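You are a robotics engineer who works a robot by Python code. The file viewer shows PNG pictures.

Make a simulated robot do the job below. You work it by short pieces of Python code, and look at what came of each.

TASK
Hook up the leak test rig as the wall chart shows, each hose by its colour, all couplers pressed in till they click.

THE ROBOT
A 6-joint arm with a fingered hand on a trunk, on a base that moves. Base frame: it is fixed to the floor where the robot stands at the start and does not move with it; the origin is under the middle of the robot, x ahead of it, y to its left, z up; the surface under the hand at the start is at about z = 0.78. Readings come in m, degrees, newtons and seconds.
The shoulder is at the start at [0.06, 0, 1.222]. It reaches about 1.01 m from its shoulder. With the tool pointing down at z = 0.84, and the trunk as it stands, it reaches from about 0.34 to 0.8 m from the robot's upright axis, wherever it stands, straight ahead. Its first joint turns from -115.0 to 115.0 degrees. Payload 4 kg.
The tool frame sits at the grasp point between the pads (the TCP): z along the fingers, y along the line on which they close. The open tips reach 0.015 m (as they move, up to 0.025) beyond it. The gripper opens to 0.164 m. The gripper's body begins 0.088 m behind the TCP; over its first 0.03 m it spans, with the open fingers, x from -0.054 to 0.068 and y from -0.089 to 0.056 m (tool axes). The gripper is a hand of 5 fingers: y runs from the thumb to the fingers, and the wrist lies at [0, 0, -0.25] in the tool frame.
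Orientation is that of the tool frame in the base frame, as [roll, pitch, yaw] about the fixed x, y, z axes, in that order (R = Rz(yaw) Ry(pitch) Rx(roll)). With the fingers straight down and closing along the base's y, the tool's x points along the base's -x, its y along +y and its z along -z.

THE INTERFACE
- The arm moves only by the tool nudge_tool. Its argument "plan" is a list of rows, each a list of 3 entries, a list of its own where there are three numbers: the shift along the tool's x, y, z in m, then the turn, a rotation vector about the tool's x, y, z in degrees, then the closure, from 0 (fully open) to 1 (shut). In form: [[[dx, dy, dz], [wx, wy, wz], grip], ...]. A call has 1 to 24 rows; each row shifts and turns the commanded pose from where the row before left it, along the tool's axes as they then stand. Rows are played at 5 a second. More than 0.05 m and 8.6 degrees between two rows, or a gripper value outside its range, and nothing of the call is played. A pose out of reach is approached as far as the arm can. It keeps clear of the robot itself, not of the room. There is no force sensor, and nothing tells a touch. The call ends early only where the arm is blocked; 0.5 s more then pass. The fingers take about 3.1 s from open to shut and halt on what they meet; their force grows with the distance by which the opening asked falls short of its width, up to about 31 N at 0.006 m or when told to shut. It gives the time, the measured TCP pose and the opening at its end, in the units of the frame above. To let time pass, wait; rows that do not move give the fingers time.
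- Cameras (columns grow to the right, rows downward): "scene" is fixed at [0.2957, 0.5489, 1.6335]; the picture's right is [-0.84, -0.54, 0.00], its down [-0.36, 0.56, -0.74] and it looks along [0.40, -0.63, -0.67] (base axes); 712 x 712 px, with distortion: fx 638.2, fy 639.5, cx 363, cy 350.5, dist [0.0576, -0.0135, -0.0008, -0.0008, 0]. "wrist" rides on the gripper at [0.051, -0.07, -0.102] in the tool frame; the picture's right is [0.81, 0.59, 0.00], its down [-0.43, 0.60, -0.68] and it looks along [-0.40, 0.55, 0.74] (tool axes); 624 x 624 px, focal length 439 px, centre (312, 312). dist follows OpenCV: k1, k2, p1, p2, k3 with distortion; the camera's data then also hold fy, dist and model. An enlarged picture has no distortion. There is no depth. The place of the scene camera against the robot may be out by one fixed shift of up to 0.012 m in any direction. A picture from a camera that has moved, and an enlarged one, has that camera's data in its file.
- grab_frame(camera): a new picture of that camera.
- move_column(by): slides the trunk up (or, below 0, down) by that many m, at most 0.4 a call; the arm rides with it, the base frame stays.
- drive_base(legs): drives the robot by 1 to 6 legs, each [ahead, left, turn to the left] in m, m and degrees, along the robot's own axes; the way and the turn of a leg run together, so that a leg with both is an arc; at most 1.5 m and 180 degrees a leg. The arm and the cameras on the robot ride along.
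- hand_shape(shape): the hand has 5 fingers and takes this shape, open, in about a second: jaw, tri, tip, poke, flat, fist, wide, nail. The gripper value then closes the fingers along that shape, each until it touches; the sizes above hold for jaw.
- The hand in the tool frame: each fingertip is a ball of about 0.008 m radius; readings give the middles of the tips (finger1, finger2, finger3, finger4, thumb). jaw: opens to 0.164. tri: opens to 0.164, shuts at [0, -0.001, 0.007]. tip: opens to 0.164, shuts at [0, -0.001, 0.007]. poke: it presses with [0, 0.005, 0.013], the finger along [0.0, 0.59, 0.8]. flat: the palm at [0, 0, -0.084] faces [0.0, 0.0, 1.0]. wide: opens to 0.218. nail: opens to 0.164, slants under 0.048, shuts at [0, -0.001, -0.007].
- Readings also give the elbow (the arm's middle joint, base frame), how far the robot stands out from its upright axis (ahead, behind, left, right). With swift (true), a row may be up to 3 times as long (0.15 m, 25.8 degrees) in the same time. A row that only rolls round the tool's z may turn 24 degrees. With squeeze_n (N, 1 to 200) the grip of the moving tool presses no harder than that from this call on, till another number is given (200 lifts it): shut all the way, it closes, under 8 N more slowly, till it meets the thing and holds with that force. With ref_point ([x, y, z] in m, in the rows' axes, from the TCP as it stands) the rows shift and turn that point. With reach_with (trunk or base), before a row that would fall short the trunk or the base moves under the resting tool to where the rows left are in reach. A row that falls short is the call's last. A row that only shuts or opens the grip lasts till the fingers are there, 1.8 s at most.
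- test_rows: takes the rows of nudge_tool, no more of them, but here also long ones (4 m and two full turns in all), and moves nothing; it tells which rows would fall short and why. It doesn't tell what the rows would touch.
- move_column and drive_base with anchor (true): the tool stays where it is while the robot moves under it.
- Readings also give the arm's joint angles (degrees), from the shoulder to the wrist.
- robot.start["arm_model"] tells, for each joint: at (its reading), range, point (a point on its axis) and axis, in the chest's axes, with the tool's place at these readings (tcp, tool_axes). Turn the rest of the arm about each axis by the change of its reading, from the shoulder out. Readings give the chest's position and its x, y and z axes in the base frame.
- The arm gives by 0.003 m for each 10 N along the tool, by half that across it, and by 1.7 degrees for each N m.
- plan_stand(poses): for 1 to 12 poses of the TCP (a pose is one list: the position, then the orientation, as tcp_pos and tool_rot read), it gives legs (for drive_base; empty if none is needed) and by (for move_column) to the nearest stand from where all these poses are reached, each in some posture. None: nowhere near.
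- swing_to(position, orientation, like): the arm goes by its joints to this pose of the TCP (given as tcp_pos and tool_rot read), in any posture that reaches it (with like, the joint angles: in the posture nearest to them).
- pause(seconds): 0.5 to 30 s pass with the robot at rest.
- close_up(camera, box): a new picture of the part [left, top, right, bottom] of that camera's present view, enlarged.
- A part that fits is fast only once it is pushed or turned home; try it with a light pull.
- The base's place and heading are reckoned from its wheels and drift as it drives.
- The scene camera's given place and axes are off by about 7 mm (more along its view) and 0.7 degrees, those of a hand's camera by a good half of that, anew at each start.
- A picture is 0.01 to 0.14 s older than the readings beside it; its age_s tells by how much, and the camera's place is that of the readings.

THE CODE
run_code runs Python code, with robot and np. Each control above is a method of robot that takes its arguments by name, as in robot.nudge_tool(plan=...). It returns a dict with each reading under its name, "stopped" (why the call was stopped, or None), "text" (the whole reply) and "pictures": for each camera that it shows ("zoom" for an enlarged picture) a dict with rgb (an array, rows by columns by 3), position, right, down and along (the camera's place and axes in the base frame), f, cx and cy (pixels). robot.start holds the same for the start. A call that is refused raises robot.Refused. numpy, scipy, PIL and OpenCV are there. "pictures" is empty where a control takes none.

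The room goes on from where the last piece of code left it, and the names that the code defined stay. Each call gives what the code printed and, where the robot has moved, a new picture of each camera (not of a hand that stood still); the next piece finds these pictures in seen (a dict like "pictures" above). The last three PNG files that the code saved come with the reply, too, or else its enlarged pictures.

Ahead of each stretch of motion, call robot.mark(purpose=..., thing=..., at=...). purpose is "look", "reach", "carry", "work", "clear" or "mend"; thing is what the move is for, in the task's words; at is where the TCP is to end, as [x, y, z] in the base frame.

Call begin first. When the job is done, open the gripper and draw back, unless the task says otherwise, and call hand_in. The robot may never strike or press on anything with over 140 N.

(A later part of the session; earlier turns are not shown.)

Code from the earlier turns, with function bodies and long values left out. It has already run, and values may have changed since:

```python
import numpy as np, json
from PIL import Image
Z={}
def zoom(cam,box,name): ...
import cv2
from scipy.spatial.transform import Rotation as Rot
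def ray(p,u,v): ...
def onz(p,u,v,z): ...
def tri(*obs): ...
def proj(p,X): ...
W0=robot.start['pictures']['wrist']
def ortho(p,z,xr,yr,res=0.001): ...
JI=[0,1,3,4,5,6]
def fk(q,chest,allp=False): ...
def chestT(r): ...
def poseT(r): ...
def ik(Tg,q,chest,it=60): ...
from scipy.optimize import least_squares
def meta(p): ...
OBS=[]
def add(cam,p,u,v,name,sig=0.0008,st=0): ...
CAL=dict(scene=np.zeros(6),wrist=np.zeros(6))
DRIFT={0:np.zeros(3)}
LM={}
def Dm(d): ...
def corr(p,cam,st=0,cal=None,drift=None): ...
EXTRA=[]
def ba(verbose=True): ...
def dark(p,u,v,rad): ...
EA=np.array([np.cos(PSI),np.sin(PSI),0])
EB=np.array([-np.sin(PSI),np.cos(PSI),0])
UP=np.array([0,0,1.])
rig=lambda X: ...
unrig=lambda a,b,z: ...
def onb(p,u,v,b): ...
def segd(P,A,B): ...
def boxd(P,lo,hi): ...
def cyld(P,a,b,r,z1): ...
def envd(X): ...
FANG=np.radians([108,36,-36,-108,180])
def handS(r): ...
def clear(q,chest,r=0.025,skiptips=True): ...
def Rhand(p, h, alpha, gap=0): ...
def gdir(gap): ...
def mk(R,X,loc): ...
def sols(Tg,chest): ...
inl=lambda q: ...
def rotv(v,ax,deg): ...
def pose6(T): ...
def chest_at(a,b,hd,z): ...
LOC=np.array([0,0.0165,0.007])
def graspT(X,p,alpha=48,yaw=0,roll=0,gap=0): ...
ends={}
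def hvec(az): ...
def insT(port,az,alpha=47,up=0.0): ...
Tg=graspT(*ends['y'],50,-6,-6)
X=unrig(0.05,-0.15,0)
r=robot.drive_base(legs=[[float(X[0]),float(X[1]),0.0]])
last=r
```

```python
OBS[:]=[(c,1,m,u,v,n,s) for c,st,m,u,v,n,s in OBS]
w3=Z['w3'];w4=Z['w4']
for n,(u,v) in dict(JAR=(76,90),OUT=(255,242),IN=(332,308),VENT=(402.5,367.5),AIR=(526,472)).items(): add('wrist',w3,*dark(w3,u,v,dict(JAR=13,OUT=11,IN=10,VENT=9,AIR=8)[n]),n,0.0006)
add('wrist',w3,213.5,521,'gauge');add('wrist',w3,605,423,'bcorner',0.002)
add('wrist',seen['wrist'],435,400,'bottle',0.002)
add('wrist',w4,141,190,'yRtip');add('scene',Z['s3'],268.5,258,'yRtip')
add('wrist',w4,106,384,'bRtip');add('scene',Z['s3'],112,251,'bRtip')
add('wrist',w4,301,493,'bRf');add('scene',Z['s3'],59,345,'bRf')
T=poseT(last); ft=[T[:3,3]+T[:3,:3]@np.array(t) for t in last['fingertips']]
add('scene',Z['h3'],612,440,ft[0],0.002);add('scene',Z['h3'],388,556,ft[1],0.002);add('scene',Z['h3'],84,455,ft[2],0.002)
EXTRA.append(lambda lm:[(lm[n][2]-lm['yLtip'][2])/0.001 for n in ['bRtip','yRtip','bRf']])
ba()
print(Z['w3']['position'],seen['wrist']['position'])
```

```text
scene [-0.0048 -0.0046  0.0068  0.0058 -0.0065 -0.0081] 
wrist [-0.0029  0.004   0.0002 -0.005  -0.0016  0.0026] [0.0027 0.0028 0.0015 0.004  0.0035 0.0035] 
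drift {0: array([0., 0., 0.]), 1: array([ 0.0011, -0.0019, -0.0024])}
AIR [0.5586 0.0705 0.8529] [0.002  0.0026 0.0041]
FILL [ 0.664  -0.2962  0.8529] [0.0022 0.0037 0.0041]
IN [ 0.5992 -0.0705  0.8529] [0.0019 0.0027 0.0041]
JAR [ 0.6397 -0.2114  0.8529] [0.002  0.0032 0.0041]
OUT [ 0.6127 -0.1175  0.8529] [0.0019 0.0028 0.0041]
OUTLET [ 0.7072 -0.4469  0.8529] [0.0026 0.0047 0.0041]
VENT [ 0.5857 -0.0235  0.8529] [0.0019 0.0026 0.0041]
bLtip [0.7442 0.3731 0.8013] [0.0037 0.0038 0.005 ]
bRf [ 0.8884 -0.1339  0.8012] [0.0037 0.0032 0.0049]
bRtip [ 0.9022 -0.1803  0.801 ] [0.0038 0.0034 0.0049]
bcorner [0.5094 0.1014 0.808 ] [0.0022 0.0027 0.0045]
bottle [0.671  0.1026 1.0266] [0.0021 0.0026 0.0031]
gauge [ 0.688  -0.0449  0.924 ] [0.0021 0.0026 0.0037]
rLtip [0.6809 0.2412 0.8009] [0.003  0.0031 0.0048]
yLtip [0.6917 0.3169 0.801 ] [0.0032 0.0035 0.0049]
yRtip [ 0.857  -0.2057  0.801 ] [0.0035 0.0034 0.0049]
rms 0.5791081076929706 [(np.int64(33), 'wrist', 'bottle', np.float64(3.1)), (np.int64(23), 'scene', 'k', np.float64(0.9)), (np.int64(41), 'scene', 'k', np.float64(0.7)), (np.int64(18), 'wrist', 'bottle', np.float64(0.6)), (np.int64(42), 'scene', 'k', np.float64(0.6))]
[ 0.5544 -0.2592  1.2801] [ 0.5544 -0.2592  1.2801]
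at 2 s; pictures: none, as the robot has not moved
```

```python
from scipy.spatial.transform import Slerp, RotationSpline
from scipy.interpolate import CubicSpline, PchipInterpolator
ZT=0.792
CMD=poseT(last); GRIP=0.0
def qnow(r=None): return np.array((r or last)['joint angles'])[JI]
def path(way,T_from=None,g_from=None,v=0.035,w=7.0,ease=True):
    """way: list of (T, grip). A smooth path through them, as a list of (T, grip)."""
    Ts=[CMD if T_from is None else T_from]+[x[0] for x in way]; gs=[GRIP if g_from is None else g_from]+[x[1] for x in way]
    Rs=Rot.from_matrix([T[:3,:3] for T in Ts]); Ps=np.array([T[:3,3] for T in Ts])
    seg=[max(np.linalg.norm(Ps[i+1]-Ps[i])/v,np.degrees((Rs[i].inv()*Rs[i+1]).magnitude())/w,abs(gs[i+1]-gs[i])/0.065,0.3) for i in range(len(way))]
    t=np.r_[0,np.cumsum(seg)]
    fp=PchipInterpolator(t,Ps) if len(way)>1 else (lambda s:Ps[0]+np.outer(s/t[-1],Ps[1]-Ps[0])); fr=Slerp(t,Rs)
    n=int(np.ceil(t[-1]))+(1 if ease else 0)
    while True:
        wt=np.ones(n)
        if ease and n>=3: wt[0]=wt[-1]=0.5
        s=np.clip(np.cumsum(wt)/wt.sum()*t[-1],0,t[-1]); out=[]
        for pp,rr,g in zip(fp(s),fr(s).as_matrix(),np.interp(s,t,gs)):
            T=np.eye(4);T[:3,:3]=rr;T[:3,3]=pp;out.append((T,float(g)))
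        rw=rows(out,Ts[0])
        if max(np.linalg.norm(x[0]) for x in rw)<0.049 and max(np.linalg.norm(x[1]) for x in rw)<8.5: return out
        n+=1
def rows(pl,T):
    rw=[]
    for Tn,g in pl:
        D=np.linalg.inv(T)@Tn; rw.append([[float(x) for x in D[:3,3]],[float(x) for x in np.degrees(Rot.from_matrix(D[:3,:3]).as_rotvec())],float(np.clip(g,0,1))]); T=Tn
    return rw
def check(pl,q=None,ch=None,every=1,quiet=False):
    q=qnow() if q is None else q; ch=chestT(last) if ch is None else ch; worst=(9,)
    for i,(T,g) in enumerate(pl):
        q,e=ik(T,q,ch,30); c=clear(q,ch,0.09-0.082*g)
        if c[0]<worst[0]: worst=c
        if not quiet and (i%every==0 or i==len(pl)-1 or not inl(q)): print(i,np.round(rig(T[:3,3]),3),np.round(q).astype(int),'' if e<1e-3 else 'UNREACH %.3f'%e,'' if inl(q) else 'LIMIT',c)
    return q,worst
def show(r):
    T=poseT(r); D=np.linalg.inv(CMD)@T
    print('t',r['time_s'],'stopped',r['stopped'],'tcp',r['tcp_pos'],'err(rig mm)',np.round(rig(T[:3,3]-CMD[:3,3])*1000,1),'rot err',np.round(np.degrees(Rot.from_matrix(D[:3,:3]).as_rotvec()),2),'gap',r['finger_gap'],'\n q',r['joint angles'],'chest',r['chest position'],'\n tips',np.round(np.array(r['fingertips'])*1000,1).tolist())
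def play(pl,**kw):
    global CMD,GRIP,last
    for i in range(0,len(pl),24):
        part=pl[i:i+24]; r=robot.nudge_tool(plan=rows(part,CMD),**kw); last=r
        CMD=part[-1][0].copy(); GRIP=part[-1][1]
        if r['stopped']: print('STOPPED',r['text']); break
    show(r); return r
def sh(T,d,tool=False):
    T=T.copy(); T[:3,3]+=(T[:3,:3]@np.array(d) if tool else np.array(d)); return T
s3=corr(Z['s3'],'scene'); f=onz(s3,251,359,LM['yRtip'][2]); p=LM['yRtip']-f; print(np.linalg.norm(p)); p/=np.linalg.norm(p)
ends['y']=(f+0.003*p,p)
Tg=graspT(*ends['y'],50,-6,-6)
Tp=sh(Tg,[0,0,-0.09],True)
mid=Tp.copy(); mid[:3,3]=unrig(0.715,-0.35,1.05); mid[:3,:3]=Slerp([0,1],Rot.from_matrix([CMD[:3,:3],Tp[:3,:3]]))(0.7).as_matrix()
pl=path([(mid,0.6),(Tp,0.76)])
q,_=check(pl); check(path([(Tg,0.76)],Tp,0.76),q)
print(robot.test_rows(plan=rows(pl,CMD))['text'])
```

```text
0.04882858641162766
0 [ 0.542 -0.352  1.178] [  7   8 107  -2  65 -97]   (0.206, 'gauge', 'f')
1 [ 0.566 -0.353  1.173] [  4  12 103  -5  64 -95]   (0.196, 'gauge', 'f')
2 [ 0.59  -0.353  1.166] [  2  15 100  -8  64 -93]   (0.186, 'gauge', 'f')
3 [ 0.611 -0.354  1.155] [  0  19  97 -11  64 -91]   (0.173, 'wall', 'f')
4 [ 0.632 -0.354  1.143] [ -2  22  94 -15  63 -89]   (0.156, 'wall', 'f')
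5 [ 0.651 -0.354  1.128] [ -4  26  92 -18  62 -87]   (0.141, 'wall', 'f')
6 [ 0.668 -0.353  1.112] [ -5  30  89 -21  62 -86]   (0.125, 'wall', 'wrist')
7 [ 0.684 -0.353  1.094] [ -7  33  87 -25  61 -84]   (0.109, 'wall', 'wrist')
8 [ 0.699 -0.352  1.075] [ -8  37  85 -29  61 -82]   (0.095, 'wall', 'wrist')
9 [ 0.711 -0.35   1.056] [ -9  40  83 -32  60 -80]   (0.083, 'wall', 'wrist')
10 [ 0.723 -0.349  1.035] [-10  44  81 -35  60 -78]   (0.072, 'wall', 'wrist')
11 [ 0.733 -0.347  1.008] [-11  48  79 -39  59 -76]   (0.063, 'gauge', 'f')
12 [ 0.742 -0.346  0.977] [-12  52  77 -42  58 -73]   (0.044, 'gauge', 'f')
13 [ 0.75  -0.344  0.942] [-13  57  74 -45  58 -71]   (0.03, 'jar', 'f')
14 [ 0.757 -0.342  0.904] [-14  63  71 -49  57 -68]   (0.028, 'gauge', 'palm')
15 [ 0.759 -0.341  0.885] [-15  66  69 -50  57 -67]   (0.028, 'gauge', 'palm')
0 [ 0.759 -0.35   0.874] [-14  67  68 -51  56 -67]   (0.028, 'jar', 'f')
1 [ 0.759 -0.37   0.851] [-12  70  66 -52  55 -67]   (0.019, 'jar', 'f')
2 [ 0.759 -0.389  0.828] [-10  73  63 -53  54 -67]   (0.012, 'board', 'f')
3 [ 0.759 -0.399  0.817] [-10  75  62 -54  53 -68]   (0.01, 'board', 'f')
every row is in reach
fingertips at the last pose, as now bent (base frame): [[0.756, -0.171, 0.907], [0.75, -0.09, 0.839], [0.847, -0.05, 0.828], [0.912, -0.106, 0.89], [0.856, -0.181, 0.938]]
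at 2 s; pictures: scene, wrist
```

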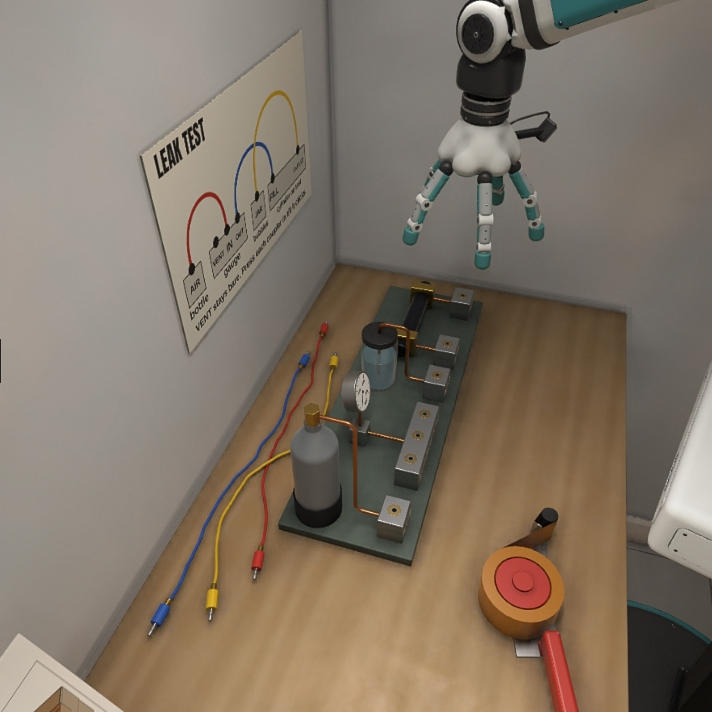

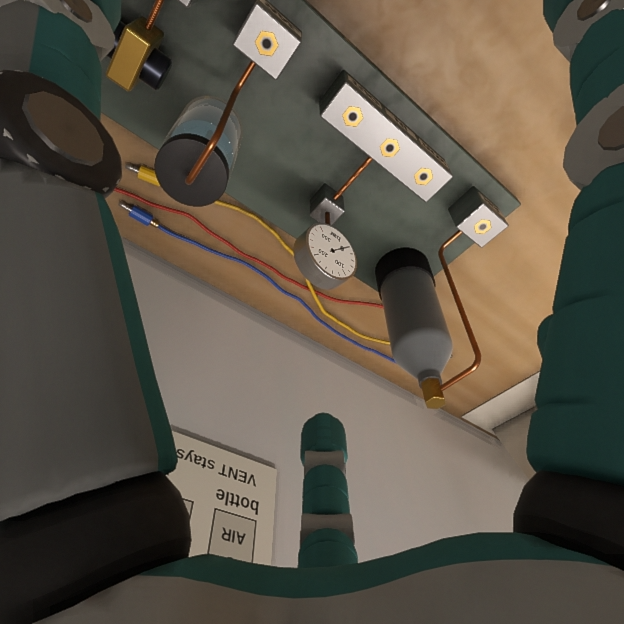

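```python
T12=pl[12][0]
pl=path([(mid,0.62),(T12,0.76)])
play(pl)
zoom('scene',[250,130,480,400],'a1')
```

```text
t 4.9 stopped None tcp [0.809, -0.1239, 0.9746] err(rig mm) [ 0.6  1.8 -2.2] rot err [-0.06 -0.31 -0.08] gap 0.0431 
 q [-12.4, 51.7, 0.0, 77.9, -42.3, 57.4, -72.7] chest [0.0926, -0.1239, 1.2217] 
 tips [[27.1, -8.7, 5.6], [17.6, 24.2, 5.8], [-16.8, 23.6, 6.2], [-26.8, -8.9, 6.1], [0.0, -27.3, 6.1]]
at 5 s; pictures: scene, wrist, a1.png
```

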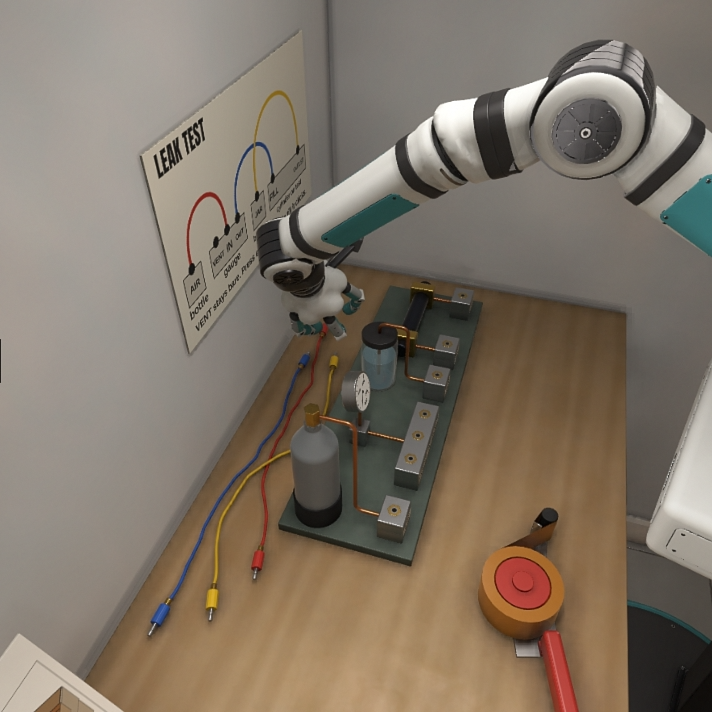

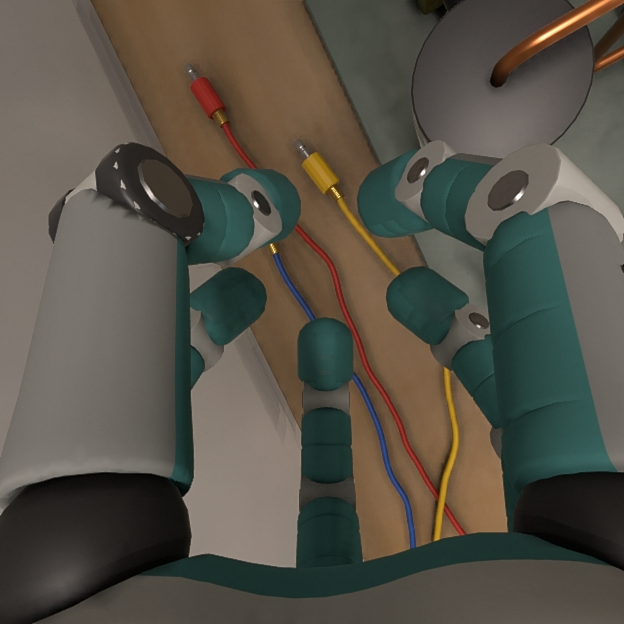

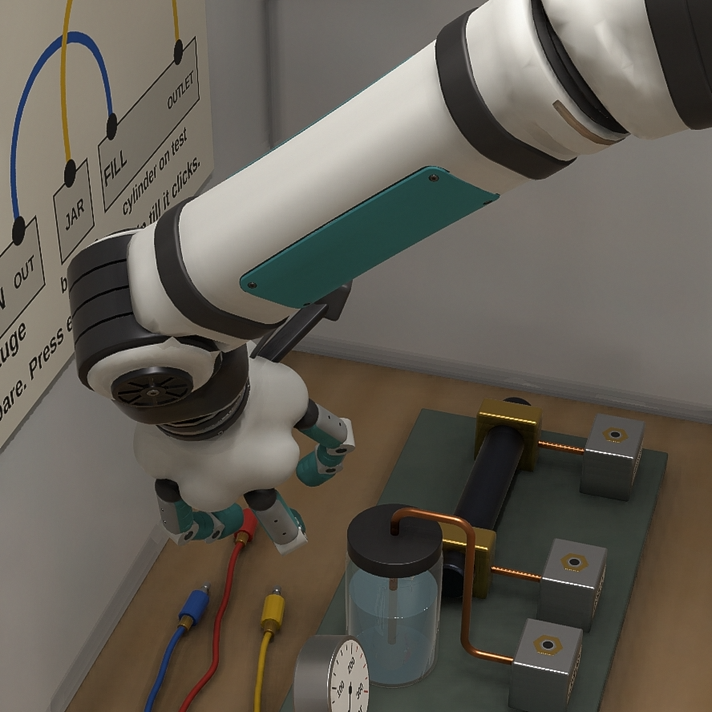

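```python
def totool(p,r):
    T=poseT(r); R=T[:3,:3].T; q=dict(p); q.update(position=R@(p['position']-T[:3,3]),right=R@p['right'],down=R@p['down'],along=R@p['along']); return q
Wt=totool(corr(seen['wrist'],'wrist'),last); Wn=totool(seen['wrist'],last)
print({k:Wn[k] for k in ('position','right','down','along')})
def onplane(p,u,v,n,dist):
    o,d=ray(p,u,v); return o+d*(dist-o@n)/(d@n)
for W in (Wn,Wt):
  for nm,ang,sg,uvs in [('f1',108,1,[(507,190),(417,168)]),('th',180,-1,[(162,190),(261,203)]),('f2',36,1,[(478,320)])]:
    e=gdir(ang); t=gdir(ang+90*sg)
    for uv in uvs:
        X=onplane(W,*uv,t,0.009); print(nm,'r',round(X@e,4),'z',round(X[2],4))
  print([np.round(proj(W,np.array(t))) for t in last['fingertips']])
Wo=totool(corr(W0,'wrist'),robot.start); X=onplane(Wo,62,128,gdir(90),0.009); print('open thumb PIP',X)
zoom('wrist',[170,50,370,250],'w5'); zoom('wrist',[180,130,480,430],'w5b')
```

```text
{'position': array([ 0.0506, -0.0715, -0.1021]), 'right': array([0.8079, 0.5895, 0.0024]), 'down': array([-0.4331,  0.5962, -0.6759]), 'along': array([-0.3998,  0.545 ,  0.737 ])}
f1 r 0.0619 z -0.0388
f1 r 0.0496 z -0.0089
th r 0.0582 z -0.0328
th r 0.0361 z -0.0046
f2 r 0.0499 z -0.0027
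[array([377., 222.]), array([403., 307.]), array([317., 347.]), array([235., 305.]), array([260., 224.])]
f1 r 0.0573 z -0.0411
f1 r 0.0448 z -0.0112
th r 0.0586 z -0.0428
th r 0.0388 z -0.0178
f2 r 0.0434 z -0.0118
[array([388., 205.]), array([412., 293.]), array([326., 334.]), array([244., 291.]), array([271., 208.])]
open thumb PIP [ 0.009  -0.0702 -0.0483]
at 5 s; pictures: w5.png, w5b.png
```

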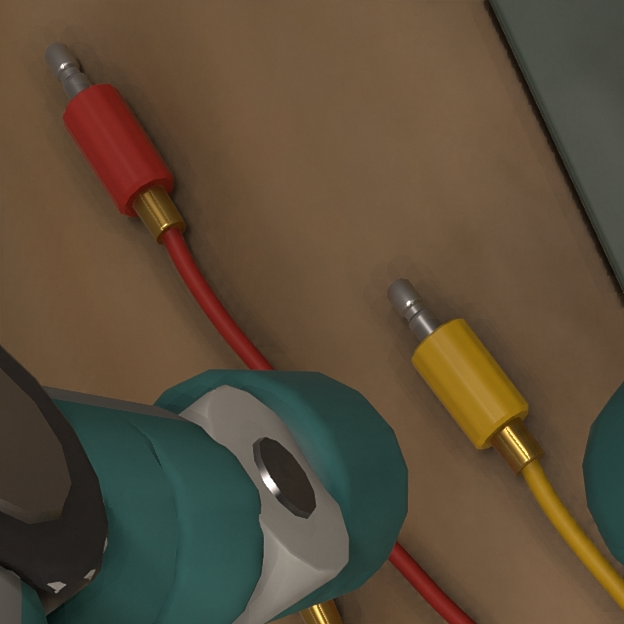

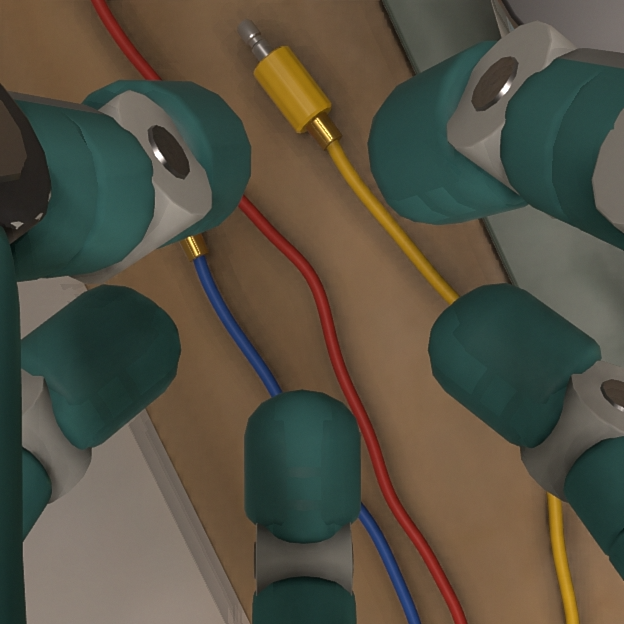

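```python
w5=Z['w5']
CAMT=np.eye(4); e=gdir(144); CAMT[:3,3]=[0.051,-0.07,-0.102]
for pp,rr in [(W0,robot.start),(seen['wrist'],last)]:
    print(totool(pp,rr)['position'])
add('wrist',w5,401,289,'yRtip');add('wrist',w5,530,465,'yRf');add('scene',Z['s3'],251,359,'yRf')
add('wrist',w5,57,52,'rRtip');add('scene',Z['s3'],216,70,'rRtip')
add('wrist',w5,171,234,'rRf');add('scene',Z['s3'],186,160,'rRf')
add('wrist',Z['w5b'],198,256,'bRf')
OBS[:]=[o for o in OBS if not(o[0]=='wrist' and isinstance(o[5],str) and o[5]=='bottle' and o[1]==0)]
EXTRA.append(lambda lm:[(lm[n][2]-lm['yLtip'][2])/0.001 for n in ['rRtip','rRf','yRf']])
ba()
def handS(r):
    S=[]
    for a in FANG:
        e=np.array([np.sin(a),np.cos(a),0])
        for rr,z,rad in [(r,0.007,0.008),(0.02+0.78*r,-0.013,0.010),(0.052+0.2*r,-0.042,0.011),(0.043,-0.08,0.012)]: S.append([*(e*rr+[0,0,z]),rad])
    S+=[[0,0,-0.10,0.056],[0,0,-0.15,0.035],[0,0,-0.185,0.048],[0,0,-0.25,0.056],[0.057,-0.079,-0.113,0.024],[0.035,-0.048,-0.125,0.018]]
    return np.array(S)
# jar lid outline
Wc=corr(seen['wrist'],'wrist'); w4c=corr(Z['w4'],'wrist'); s3=corr(Z['s3'],'scene')
print('pipe foot',tri((Wc,497,82),(s3,532,135)), rig(tri((Wc,497,82),(s3,532,135))[0]))
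zl=tri((Wc,497,82),(s3,532,135))[0][2]
print([rig(onz(Wc,*uv,zl)) for uv in [(412,90),(418,125),(440,153),(420,55),(593,70)]])
print('board edge',[rig(onz(corr(w5,'wrist'),*uv,LM['bcorner'][2])) for uv in [(492,2),(622,282)]])
print('wall',[rig(onz(Wc,*uv,LM['yRtip'][2]-0.0075)) for uv in [(94,0),(150,128),(297,443)]])
print({n:rig(LM[n]) for n in ['yRtip','yRf','rRtip','rRf','bRtip','bRf']})
```

```text
[ 0.0509 -0.069  -0.1022]
[ 0.0506 -0.0715 -0.1021]
scene [-0.0025 -0.0045 -0.0008  0.0048 -0.0112 -0.0052] 
wrist [-0.0028  0.004  -0.0005 -0.0056 -0.0053 -0.    ] [0.0018 0.002  0.0014 0.0034 0.0028 0.0027] 
drift {0: array([0., 0., 0.]), 1: array([ 0.0001, -0.0005, -0.0027])}
AIR [0.5602 0.0724 0.8487] [0.0018 0.0016 0.0024]
FILL [ 0.6668 -0.2972  0.8487] [0.0019 0.0024 0.0024]
IN [ 0.6012 -0.0699  0.8487] [0.0017 0.0015 0.0024]
JAR [ 0.6421 -0.2122  0.8487] [0.0018 0.0018 0.0024]
OUT [ 0.6149 -0.1174  0.8487] [0.0017 0.0016 0.0024]
OUTLET [ 0.7105 -0.4488  0.8487] [0.0022 0.0032 0.0024]
VENT [ 0.5875 -0.0225  0.8487] [0.0018 0.0015 0.0024]
bLtip [0.7484 0.3783 0.7966] [0.0032 0.0021 0.0029]
bRf [ 0.8946 -0.1341  0.7965] [0.0027 0.0016 0.0028]
bRtip [ 0.9085 -0.1808  0.7964] [0.0028 0.002  0.0028]
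bcorner [0.5107 0.1035 0.8031] [0.0019 0.0017 0.0028]
bottle [0.6725 0.1047 1.0256] [0.0018 0.0016 0.0016]
gauge [ 0.6906 -0.044   0.9211] [0.0018 0.0015 0.0021]
rLtip [0.6842 0.2448 0.7963] [0.0026 0.0018 0.0028]
rRf [ 0.9147 -0.231   0.7966] [0.003  0.0024 0.0029]
rRtip [ 0.9341 -0.2765  0.7966] [0.0032 0.0029 0.003 ]
yLtip [0.6951 0.3214 0.7964] [0.0028 0.0019 0.0027]
yRf [ 0.8398 -0.1631  0.7963] [0.0023 0.0018 0.0028]
yRtip [ 0.8623 -0.2065  0.7963] [0.0024 0.0021 0.0026]
rms 0.4337810086475226 [(np.int64(37), 'wrist', 'bRf', np.float64(1.0)), (np.int64(23), 'scene', 'k', np.float64(1.0)), (np.int64(39), 'scene', 'k', np.float64(0.9)), (np.int64(41), 'scene', 'k', np.float64(0.9)), (np.int64(25), 'scene', 'k', np.float64(0.9))]
pipe foot (array([ 0.7477, -0.183 ,  0.9177]), [0.0014, 0.0014]) [ 0.6674 -0.3836  0.9177]
[array([ 0.6961, -0.3961,  0.9177]), array([ 0.6992, -0.3834,  0.9177]), array([ 0.6961, -0.3698,  0.9177]), array([ 0.6885, -0.4058,  0.9177]), array([ 0.6405, -0.3703,  0.9177])]
board edge [array([ 0.7269, -0.476 ,  0.8031]), array([ 0.7265, -0.4133,  0.8031])]
wall [array([ 0.8694, -0.6126,  0.7888]), array([ 0.8745, -0.5097,  0.7888]), array([ 0.8802, -0.2321,  0.7888])]
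{'yRtip': array([ 0.771 , -0.4379,  0.7963]), 'yRf': array([ 0.7614, -0.39  ,  0.7963]), 'rRtip': array([ 0.8205, -0.5251,  0.7966]), 'rRf': array([ 0.8145, -0.4761,  0.7966]), 'bRtip': array([ 0.8225, -0.4261,  0.7964]), 'bRf': array([ 0.8221, -0.3774,  0.7965])}
at 5 s; pictures: none, as the robot has not moved
```

```python
ZT=0.789
def envd(X):
    P=np.c_[X@EA-0.003,X@EB+0.003,X[:,2]]; D={}
    D['wall']=np.where(P[:,2]>0.98,0.861,0.867)-P[:,0]; D['side']=P[:,1]+0.735
    D['table']=boxd(P,[0.222,-0.74,0.74],[0.87,0.6,ZT])
    D['bottle']=np.minimum(cyld(P,0.673,-0.085,0.037,0.985),cyld(P,0.673,-0.085,0.015,1.026))
    D['pipe']=np.minimum(segd(P,[0.673,-0.085,1.012],[0.615,-0.085,1.012]),segd(P,[0.615,-0.085,0.83],[0.615,-0.085,1.012]))-0.004
    D['gauge']=boxd(P,[0.645,-0.268,0.8],[0.677,-0.197,0.96])
    D['jar']=np.minimum(cyld(P,0.6645,-0.38,0.032,0.918),np.minimum(segd(P,[0.663,-0.38,0.94],[0.613,-0.38,0.94]),segd(P,[0.613,-0.38,0.83],[0.613,-0.38,0.94]))-0.004)
    D['cyl']=boxd(P,[0.612,-0.66,0.8],[0.69,-0.43,0.865])
    D['board']=boxd(P,[0.517,-0.675,0.78],[0.7235,-0.04,0.803])
    D['blocks']=np.min([boxd(P,[0.536,b0,0.8],[0.575,b1,0.849]) for b0,b1 in [(-0.108,-0.063),(-0.305,-0.16),(-0.402,-0.357),(-0.49,-0.445),(-0.647,-0.602)]],axis=0)
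    D['tape']=boxd(P,[0.25,-0.15,0.78],[0.425,0.17,0.86])
    return D
p=LM['yRtip']-LM['yRf']; p[2]=0; p/=np.linalg.norm(p); ends['y']=(LM['yRf']+0.002*p,p)
ch=chestT(last)
for yaw in (0,-6,-11):
    for roll in (-4,-8,-12):
        Tg=graspT(*ends['y'],48,yaw,roll); q,e=ik(Tg,qnow(),ch)
        T=fk(q,ch);H=handS(0.028);X=H[:,:3]@T[:3,:3].T+T[:3,3];D=envd(X)
        print(yaw,roll,np.round(q),clear(q,ch,0.028),{k:round((D[k]-H[:,3]).min(),4) for k in ('jar','board','wall','gauge')},'DIP-table',np.round((D['table']-H[:,3])[[4,5,8,9]],4))
```

```text
0 -4 [-10.  74.  67. -62.  48. -63.] (-0.004, 'board', 'f') {'jar': np.float64(0.0019), 'board': np.float64(-0.0037), 'wall': np.float64(0.041), 'gauge': np.float64(0.0184)} DIP-table [-0.0037  0.0022 -0.006  -0.0012]
0 -8 [-10.  76.  62. -58.  52. -69.] (-0.003, 'board', 'f') {'jar': np.float64(0.006), 'board': np.float64(-0.0034), 'wall': np.float64(0.0374), 'gauge': np.float64(0.0299)} DIP-table [-0.0025  0.0039 -0.0071 -0.0029]
0 -12 [-10.  78.  57. -55.  56. -74.] (-0.003, 'board', 'f') {'jar': np.float64(0.0103), 'board': np.float64(-0.0027), 'wall': np.float64(0.034), 'gauge': np.float64(0.0415)} DIP-table [-0.0013  0.0056 -0.008  -0.0047]
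-6 -4 [-10.  76.  61. -57.  53. -63.] (-0.001, 'board', 'f') {'jar': np.float64(0.0008), 'board': np.float64(-0.0014), 'wall': np.float64(0.0394), 'gauge': np.float64(0.0333)} DIP-table [-0.0037  0.0022 -0.006  -0.0012]
-6 -8 [-10.  78.  56. -53.  57. -69.] (-0.001, 'board', 'f') {'jar': np.float64(0.0052), 'board': np.float64(-0.001), 'wall': np.float64(0.0332), 'gauge': np.float64(0.0443)} DIP-table [-0.0025  0.0039 -0.0071 -0.0029]
-6 -12 [-10.  81.  50. -51.  62. -75.] (-0.0, 'board', 'f') {'jar': np.float64(0.0098), 'board': np.float64(-0.0003), 'wall': np.float64(0.0194), 'gauge': np.float64(0.0547)} DIP-table [-0.0013  0.0056 -0.008  -0.0047]
-11 -4 [-10.  78.  56. -53.  57. -63.] (0.001, 'board', 'f') {'jar': np.float64(0.0008), 'board': np.float64(0.0008), 'wall': np.float64(0.0332), 'gauge': np.float64(0.0439)} DIP-table [-0.0037  0.0022 -0.006  -0.0012]
-11 -8 [-10.  81.  51. -50.  62. -69.] (0.001, 'board', 'f') {'jar': np.float64(0.0053), 'board': np.float64(0.0012), 'wall': np.float64(0.0191), 'gauge': np.float64(0.0545)} DIP-table [-0.0025  0.0039 -0.0071 -0.0029]
-11 -12 [-10.  85.  44. -48.  67. -75.] (0.002, 'board', 'f') {'jar': np.float64(0.01), 'board': np.float64(0.0018), 'wall': np.float64(0.0053), 'gauge': np.float64(0.0616)} DIP-table [-0.0013  0.0056 -0.008  -0.0047]
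at 5 s; pictures: none, as the robot has not moved
```

```python
rt=np.array([np.cos(np.radians(36)),np.sin(np.radians(36)),0]); al=np.array([-np.sin(np.radians(36))*np.sin(np.radians(42.5)),np.cos(np.radians(36))*np.sin(np.radians(42.5)),np.cos(np.radians(42.5))])
CAMT=np.eye(4);CAMT[:3,:3]=np.array([rt,np.cross(al,rt),al]).T;CAMT[:3,3]=[0.0509,-0.0701,-0.102]
def camT(p):
    T=np.eye(4);T[:3,:3]=Rot.from_matrix(np.array([p['right'],p['down'],p['along']]).T).as_matrix();T[:3,3]=p['position'];return T
def realT(p): return camT(p)@np.linalg.inv(CAMT)
def cmp(p):
    T=realT(p); D=np.linalg.inv(CMD)@T
    print('cam-derived err (rig mm)',np.round(rig(T[:3,3]-CMD[:3,3])*1000,1),np.round(np.degrees(Rot.from_matrix(D[:3,:3]).as_rotvec()),2),' fk err',np.round(rig(fk(qnow(),chestT(last))[:3,3]-CMD[:3,3])*1000,1))
cmp(seen['wrist'])
g_of=lambda r:(0.09-r)/0.082
def graspT(X,p,alpha=48,yaw=0,roll=0,gap=0,r=0.0204):
    pp=rotv(p,UP,yaw); h=rotv(UP,pp,roll)
    return mk(Rhand(pp,h,alpha,gap),X,gdir(gap)*0.809*r+[0,0,0.0062])
X,p=ends['y']
Tg=graspT(X+[0,0,0.0025],p,48,-8,-8,r=0.026)
Tp=sh(Tg,[0,0,-0.04],True)
mid=sh(Tg,[0,0,-0.10],True); mid[:3,3]+=UP*0.01
pl=path([(mid,0.79),(Tp,0.80)],v=0.03)
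q,w=check(pl)
if w[0]>0.008:
    play(pl); p1=robot.grab_frame(camera='wrist')['pictures']['wrist']; cmp(p1); zoom('wrist',[180,100,480,400],'w6')
```

```text
cam-derived err (rig mm) [ 1.4  0.6 -1.2] [-0.   -0.43  0.04]  fk err [-0.  2. -1.]
0 [ 0.75  -0.34   0.962] [-13  55  74 -43  59 -72]   (0.025, 'gauge', 'f')
1 [ 0.762 -0.335  0.934] [-15  61  68 -45  62 -71]   (0.034, 'wall', 'wrist')
2 [ 0.77  -0.336  0.907] [-15  67  63 -48  64 -70]   (0.023, 'wall', 'wrist')
3 [ 0.773 -0.342  0.882] [-15  71  60 -49  64 -69]   (0.019, 'wall', 'wrist')
4 [ 0.771 -0.363  0.858] [-13  74  58 -50  62 -69]   (0.021, 'jar', 'f')
5 [ 0.768 -0.376  0.847] [-12  75  58 -51  61 -69]   (0.012, 'jar', 'f')
t 7.3 stopped None tcp [0.8404, -0.1477, 0.8493] err(rig mm) [-1.3  0.9  2.6] rot err [ 0.21 -0.14 -0.01] gap 0.0331 
 q [-12.3, 73.9, 0.0, 59.2, -51.3, 60.5, -68.2] chest [0.0929, -0.124, 1.2217] 
 tips [[23.6, -7.7, 5.8], [13.9, 20.8, 5.2], [-14.4, 19.6, 7.2], [-23.2, -8.6, 6.4], [0.2, -23.2, 6.3]]
cam-derived err (rig mm) [-0.2  0.2  1.1] [ 0.14 -0.32  0.02]  fk err [-1.   1.6  3.5]
at 7 s; pictures: scene, wrist, w6.png
```

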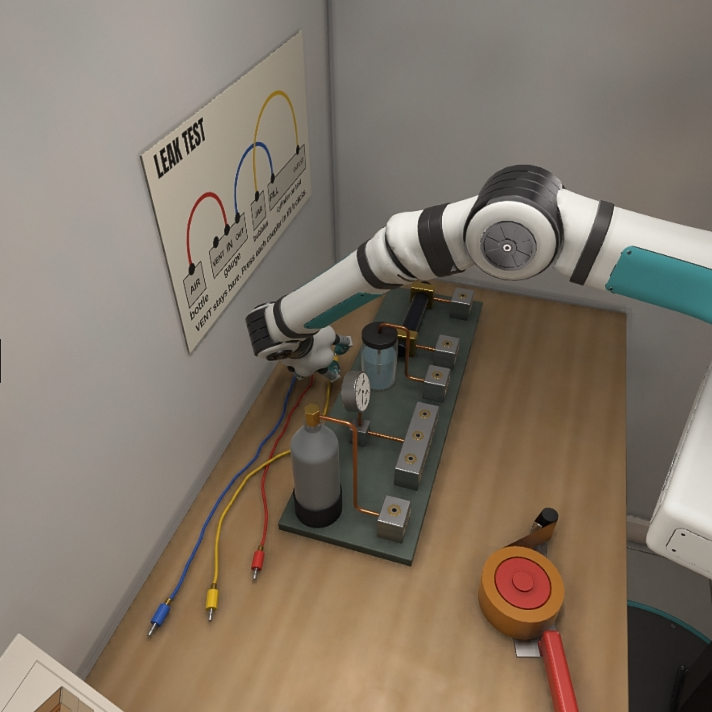

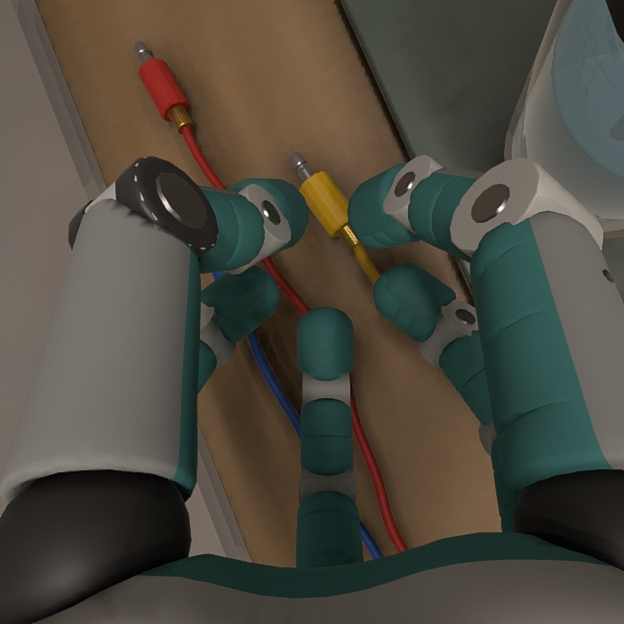

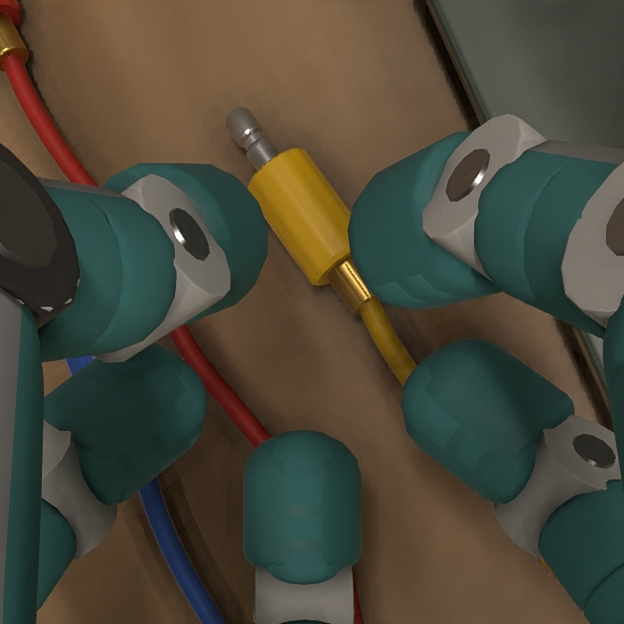

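```python
w6=Z['w6']
add('wrist',w6,241,122,'yRtip',0.0015);add('wrist',w6,364,300,'yRf',0.0015)
add('wrist',p1,140.5,47.5,'rRtip',0.002);add('wrist',p1,185.5,126,'rRf',0.002)
ba(False); print(CAL['wrist'],{n:rig(LM[n]) for n in ['yRtip','yRf','rRtip','rRf']})
def toolcam(p):
    T=realT(p);R=T[:3,:3].T;q=corr(p,'wrist'); q.update(position=R@(q['position']-T[:3,3]),right=R@q['right'],down=R@q['down'],along=R@q['along']); return q
def circ(im,p,X,rad,col):
    u,v=proj(p,X); d=np.linalg.norm(X-p['position']); cv2.circle(im,(int(round(u*8)),int(round(v*8))),int(p['f']*rad/d*8),col,1,cv2.LINE_AA,3)
im=w6['rgb'].copy(); Wt=toolcam(w6)
for a in FANG:
    t=np.array([np.sin(a)*0.0242,np.cos(a)*0.0242,0.0062]); circ(im,Wt,t,0.008,(255,0,0)); circ(im,Wt,t,0.0103,(255,255,0))
Wc=corr(w6,'wrist')
for n in ['yRtip','yRf']: circ(im,Wc,LM[n],0.003,(255,255,255))
Image.fromarray(im).resize((936,936),Image.BICUBIC).save('ov.png')
Ti=np.linalg.inv(realT(w6)); print([Ti[:3,:3]@LM[n]+Ti[:3,3] for n in ['yRtip','yRf']])
```

```text
[-0.0084  0.0023 -0.0039 -0.0026 -0.0056  0.002 ] {'yRtip': array([ 0.7765, -0.4467,  0.7858]), 'yRf': array([ 0.7666, -0.3974,  0.7856]), 'rRtip': array([ 0.8289, -0.54  ,  0.7841]), 'rRf': array([ 0.822 , -0.4879,  0.7856])}
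[array([-0.0131, -0.0119,  0.0926]), array([-0.0064,  0.0258,  0.0601])]
at 7 s; pictures: ov.png
```

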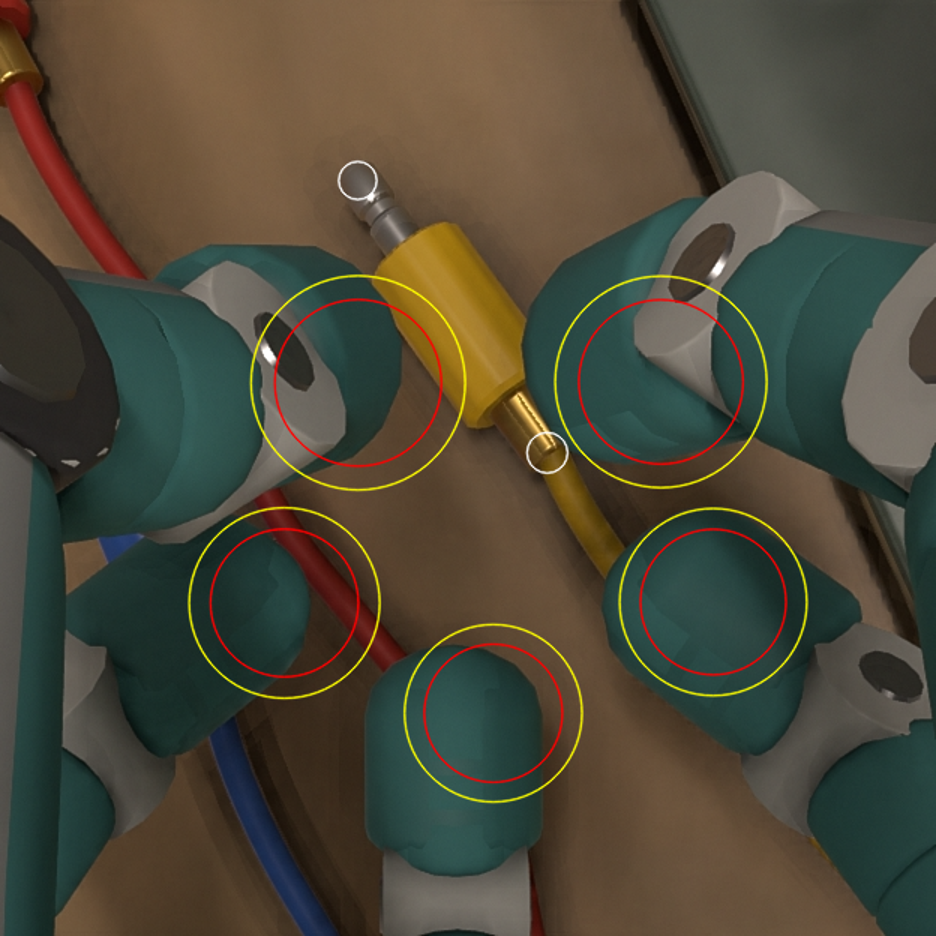

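```python
VP={}; TOBS=[]; FV=np.array([0.0015,0.0042])
def vkey(p): return tuple(np.round(p['position'],4))
def corr(p,cam,st=0,cal=None,drift=None,vp=None):
    c=(cal or CAL)[cam]; R=np.array([p['right'],p['down'],p['along']]).T; pos=np.array(p['position'])
    if cam=='wrist':
        v=(VP if vp is None else vp).get(vkey(p))
        if v is not None: pos=pos+v[:3]; R=Rot.from_rotvec(v[3:]).as_matrix()@R
    pos=pos+R@c[:3]; R=R@Rot.from_rotvec(c[3:]).as_matrix()
    if cam=='wrist' and st!=0:
        D=Dm((drift or DRIFT)[st]); pos=D[:3,:3]@pos+D[:3,3]; R=D[:3,:3]@R
    q=dict(p); q.update(position=pos,right=R[:,0],down=R[:,1],along=R[:,2]); return q
def toolcam(p,cal=None):
    c=(cal or CAL)['wrist']; R=CAMT[:3,:3]; pos=CAMT[:3,3]+R@c[:3]; R=R@Rot.from_rotvec(c[3:]).as_matrix()
    q=dict(p); q.update(position=pos,right=R[:,0],down=R[:,1],along=R[:,2]); return q
def realT(p):
    T=camT(p); v=VP.get(vkey(p))
    if v is not None: T[:3,3]+=v[:3]; T[:3,:3]=Rot.from_rotvec(v[3:]).as_matrix()@T[:3,:3]
    return T@np.linalg.inv(CAMT)
def ba(verbose=True):
    names=sorted({o[5] for o in OBS if isinstance(o[5],str)})
    sts=sorted({o[1] for o in OBS if o[1]!=0}); views=sorted({vkey(o[2]) for o in OBS if o[0]=='wrist'})
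    for s in sts: DRIFT.setdefault(s,np.zeros(3))
    for v in views: VP.setdefault(v,np.zeros(6))
    for n in names:
        if n not in LM:
            ob=[(corr(o[2],o[0],o[1]),o[3],o[4]) for o in OBS if isinstance(o[5],str) and o[5]==n]
            LM[n]=tri(*ob)[0] if len(ob)>1 else onz(*ob[0],0.80)
    x0=np.concatenate([CAL['scene'],CAL['wrist'],FV]+[DRIFT[s] for s in sts]+[VP[v] for v in views]+[LM[n] for n in names])
    k1=14+3*len(sts); k2=k1+6*len(views)
    def un(x):
        cal=dict(scene=x[:6],wrist=x[6:12]); dr={0:np.zeros(3)}
        for i,s in enumerate(sts): dr[s]=x[14+3*i:17+3*i]
        return cal,dr,{v:x[k1+6*i:k1+6*i+6] for i,v in enumerate(views)},{n:x[k2+3*i:k2+3*i+3] for i,n in enumerate(names)}
    def res(x):
        cal,dr,vp,lm=un(x); r=[]; cache={}
        for cam,st,p,u,v,n,sig in OBS:
            if isinstance(n,str): X=lm[n]
            else: D=Dm(dr[st]); X=D[:3,:3]@n+D[:3,3]
            key=(cam,st,vkey(p),p['f'],p['cx'],p['cy'])
            if key not in cache: cache[key]=corr(p,cam,st,cal,dr,vp)
            r+=list((proj(cache[key],X)-[u,v])/p['f']/sig)
        for p,u,v,ang,rr in TOBS:
            r+=list((proj(toolcam(p,cal),gdir(ang)*(rr+x[12])+[0,0,x[13]])-[u,v])/p['f']/0.003)
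        r+=list(x[:3]/0.007)+list(x[3:6]/0.008)+list(x[6:9]/0.003)+list(x[9:12]/0.005)+list((x[12:14]-[0.0015,0.0042])/0.001)
        for s in sts: r+=list(dr[s]/[0.02,0.02,0.02])
        for v in views: r+=list(vp[v]/[0.001,0.001,0.001,0.002,0.002,0.002])
        for f in EXTRA: r+=list(f(lm))
        return np.array(r)
    s=least_squares(res,x0,x_scale=0.001,loss='soft_l1',f_scale=2.,max_nfev=12)
    cal,dr,vp,lm=un(s.x); CAL.update(cal); DRIFT.update(dr); LM.update(lm); VP.update(vp); FV[:]=s.x[12:14]
    r=res(s.x); cov=np.linalg.inv(s.jac.T@s.jac+1e-3*np.eye(len(x0))); sd=np.sqrt(np.diag(cov))
    print('scene',CAL['scene'],'\nwrist',CAL['wrist'],sd[6:12],'FV',FV)
    if verbose:
        print('drift',DRIFT)
        for v in views: print('view',VP[v])
        for i,n in enumerate(names): print(n,rig(LM[n]),sd[k2+3*i:k2+3*i+3])
    rr=np.linalg.norm(r[:2*(len(OBS)+len(TOBS))].reshape(-1,2),axis=1); print('rms',np.sqrt((rr**2).mean()),[(int(i),OBS[i][0] if i<len(OBS) else 'tool',OBS[i][5] if i<len(OBS) and isinstance(OBS[i][5],str) else 'k',float(round(rr[i],1))) for i in np.argsort(-rr)[:5]])
for ang,uv in [(-36,(302.5,488)),(36,(464,400)),(-108,(146,404)),(108,(420,238)),(180,(197,234))]: TOBS.append((meta(w6),*uv,ang,0.0243))
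import time;t0=time.time();ba();print(time.time()-t0)
im=w6['rgb'].copy(); Wt=toolcam(w6)
for a in FANG:
    e=np.array([np.sin(a),np.cos(a),0]); circ(im,Wt,e*0.0243+[0,0,0.0062],0.008,(255,0,0)); circ(im,Wt,e*(0.0243+FV[0])+[0,0,FV[1]],0.0103,(255,255,0))
Wc=corr(w6,'wrist')
for n in ['yRtip','yRf']: circ(im,Wc,LM[n],0.003,(255,255,255))
Image.fromarray(im).resize((936,936),Image.BICUBIC).save('ov.png')
Ti=np.linalg.inv(realT(w6)); print([Ti[:3,:3]@LM[n]+Ti[:3,3] for n in ['yRtip','yRf']]); cmp(w6)
```

```text
scene [-0.0053 -0.0044 -0.005   0.0037 -0.0085 -0.0073] 
wrist [-0.0041  0.0039 -0.0012 -0.     -0.0045  0.0012] [0.0005 0.0008 0.0014 0.003  0.0031 0.0029] FV [0.002  0.0045]
drift {0: array([0., 0., 0.]), 1: array([ 0.0001,  0.0005, -0.004 ])}
view [ 0.0002  0.0002 -0.0002  0.0004 -0.0002 -0.0002]
view [ 0.0006 -0.0004 -0.     -0.0001 -0.0002 -0.0011]
view [ 0.0003 -0.0003 -0.0013  0.0001  0.0003  0.0003]
view [-0.0005  0.0002  0.0028 -0.0009 -0.0003  0.0003]
AIR [ 0.558  -0.0866  0.8444] [0.0013 0.0015 0.0017]
FILL [ 0.5573 -0.4744  0.8444] [0.0011 0.0016 0.0017]
IN [ 0.5576 -0.2359  0.8444] [0.001  0.0011 0.0017]
JAR [ 0.5573 -0.3852  0.8444] [0.0009 0.0011 0.0017]
OUT [ 0.5575 -0.2857  0.8444] [0.0009 0.0011 0.0017]
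OUTLET [ 0.5571 -0.6334  0.8444] [0.0014 0.0023 0.0017]
VENT [ 0.5577 -0.1861  0.8444] [0.0011 0.0012 0.0017]
bLtip [0.8262 0.1564 0.79  ] [0.0025 0.0025 0.0026]
bRf [ 0.8241 -0.3807  0.7901] [0.0014 0.0011 0.0025]
bRtip [ 0.8242 -0.43    0.79  ] [0.0016 0.0012 0.0025]
bcorner [ 0.5186 -0.0426  0.7984] [0.0016 0.0018 0.0022]
bottle [ 0.6763 -0.0869  1.0224] [0.0013 0.0016 0.0014]
gauge [ 0.6517 -0.2359  0.9172] [0.001  0.0011 0.0017]
rLtip [0.7265 0.0453 0.7901] [0.0019 0.0021 0.0024]
rRf [ 0.8161 -0.4814  0.7905] [0.0016 0.0015 0.0026]
rRtip [ 0.8227 -0.5318  0.7893] [0.0018 0.0019 0.0026]
yLtip [0.7586 0.1163 0.79  ] [0.0022 0.0023 0.0024]
yRf [ 0.7624 -0.3936  0.79  ] [0.0011 0.001  0.0025]
yRtip [ 0.7721 -0.4419  0.79  ] [0.0012 0.0012 0.0024]
rms 0.8297871280878598 [(53, 'wrist', 'rRf', 2.6), (50, 'wrist', 'yRtip', 2.3), (51, 'wrist', 'yRf', 1.7), (58, 'tool', 'k', 1.5), (42, 'wrist', 'yRtip', 1.4)]
2.7718682289123535
[array([-0.0091, -0.0088,  0.0888]), array([-0.0026,  0.0279,  0.0567])]
cam-derived err (rig mm) [-0.6  0.3  3.9] [ 0.19 -0.33  0.01]  fk err [-1.   1.6  3.5]
at 7 s; pictures: ov.png
```

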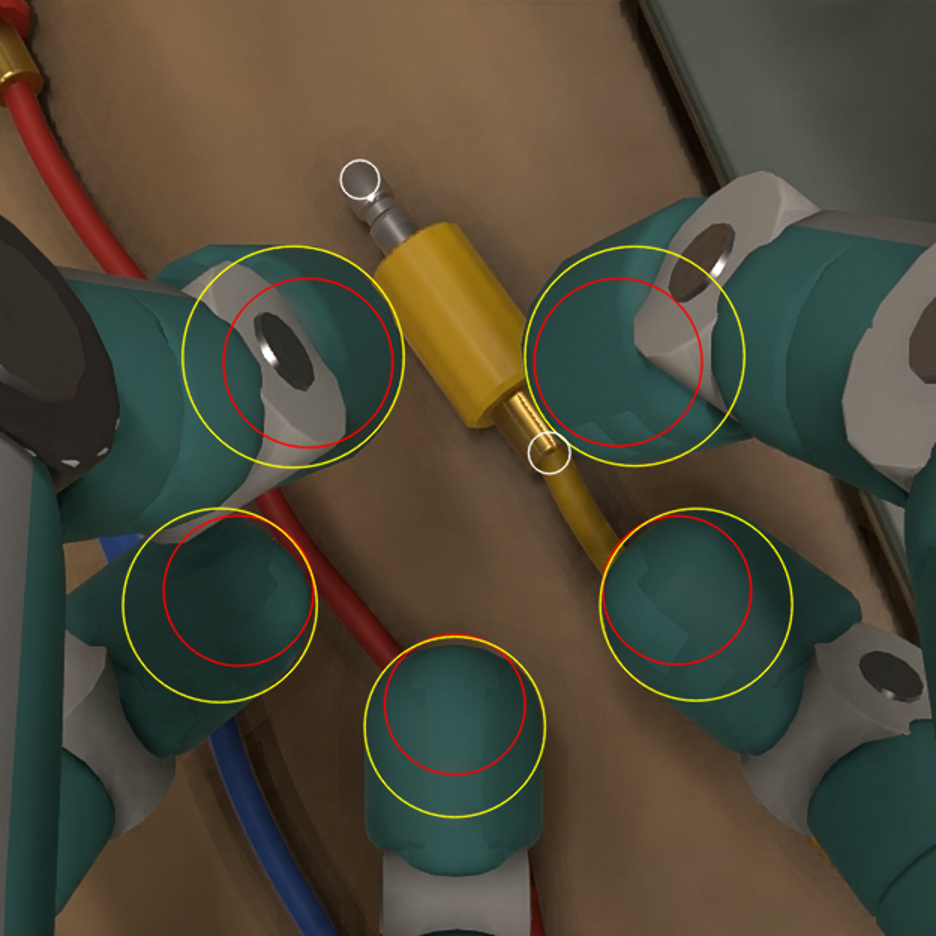

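```python
ZT=0.782
def envd(X):
    P=np.c_[X@EA-0.002,X@EB+0.004,X[:,2]+0.003]; D={}
    D['wall']=np.where(P[:,2]>0.98,0.864,0.870)-P[:,0]; D['side']=P[:,1]+0.738
    D['table']=boxd(P,[0.222,-0.74,0.74],[0.87,0.6,ZT+0.003])
    D['bottle']=np.minimum(cyld(P,0.674,-0.083,0.038,0.985),cyld(P,0.674,-0.083,0.015,1.026))
    D['pipe']=np.minimum(segd(P,[0.673,-0.083,1.012],[0.615,-0.083,1.012]),segd(P,[0.615,-0.083,0.83],[0.615,-0.083,1.012]))-0.004
    D['gauge']=boxd(P,[0.645,-0.268,0.8],[0.678,-0.197,0.96])
    D['jar']=np.minimum(cyld(P,0.666,-0.381,0.032,0.918),np.minimum(segd(P,[0.663,-0.381,0.94],[0.613,-0.381,0.94]),segd(P,[0.613,-0.381,0.83],[0.613,-0.381,0.94]))-0.004)
    D['cyl']=boxd(P,[0.612,-0.665,0.8],[0.69,-0.43,0.865])
    D['board']=boxd(P,[0.517,-0.68,0.78],[0.725,-0.038,0.801])
    D['blocks']=np.min([boxd(P,[0.536,b0,0.8],[0.575,b1,0.847]) for b0,b1 in [(-0.106,-0.06),(-0.305,-0.159),(-0.404,-0.358),(-0.493,-0.447),(-0.652,-0.606)]],axis=0)
    D['tape']=boxd(P,[0.25,-0.15,0.78],[0.425,0.17,0.86])
    return D
OFF=unrig(-0.0006,0.0005,0.003)
p=LM['yRtip']-LM['yRf']; p[2]=0; p/=np.linalg.norm(p); X=LM['yRf']+0.0003*p; X[2]=ZT+0.008+0.002+0.0015
Tg=graspT(X-OFF,p,48,-8,-7,r=0.0243)
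Tm=sh(Tg,[0,0,-0.015],True)
pl=path([(Tm,0.80),(Tg,0.80)],v=0.013)
q,w=check(pl)
play(pl); p2=robot.grab_frame(camera='wrist')['pictures']['wrist']; cmp(p2); zoom('wrist',[180,130,480,430],'w7')
```

```text
0 [ 0.767 -0.379  0.841] [-12  75  57 -51  60 -69]   (0.011, 'jar', 'f')
1 [ 0.767 -0.386  0.831] [-11  77  57 -52  60 -68]   (0.009, 'jar', 'f')
2 [ 0.767 -0.393  0.822] [-11  78  56 -52  59 -68]   (0.007, 'jar', 'f')
3 [ 0.766 -0.401  0.812] [-10  79  55 -53  58 -68]   (0.004, 'board', 'f')
4 [ 0.766 -0.405  0.808] [-10  80  54 -53  58 -68]   (0.003, 'board', 'f')
t 8.7 stopped None tcp [0.8474, -0.1747, 0.8074] err(rig mm) [-0.4  1.5 -0.7] rot err [ 0.03 -0.17 -0.19] gap 0.0331 
 q [-9.7, 79.2, 0.0, 55.2, -52.9, 57.7, -67.8] chest [0.0929, -0.124, 1.2217] 
 tips [[23.6, -7.7, 5.8], [13.9, 20.8, 5.2], [-14.4, 19.2, 6.8], [-23.2, -8.6, 6.4], [0.2, -23.2, 6.3]]
cam-derived err (rig mm) [-0.8  2.  -0.2] [-0.05 -0.2  -0.11]  fk err [-1.8  1.   1.2]
at 9 s; pictures: scene, wrist, w7.png
```

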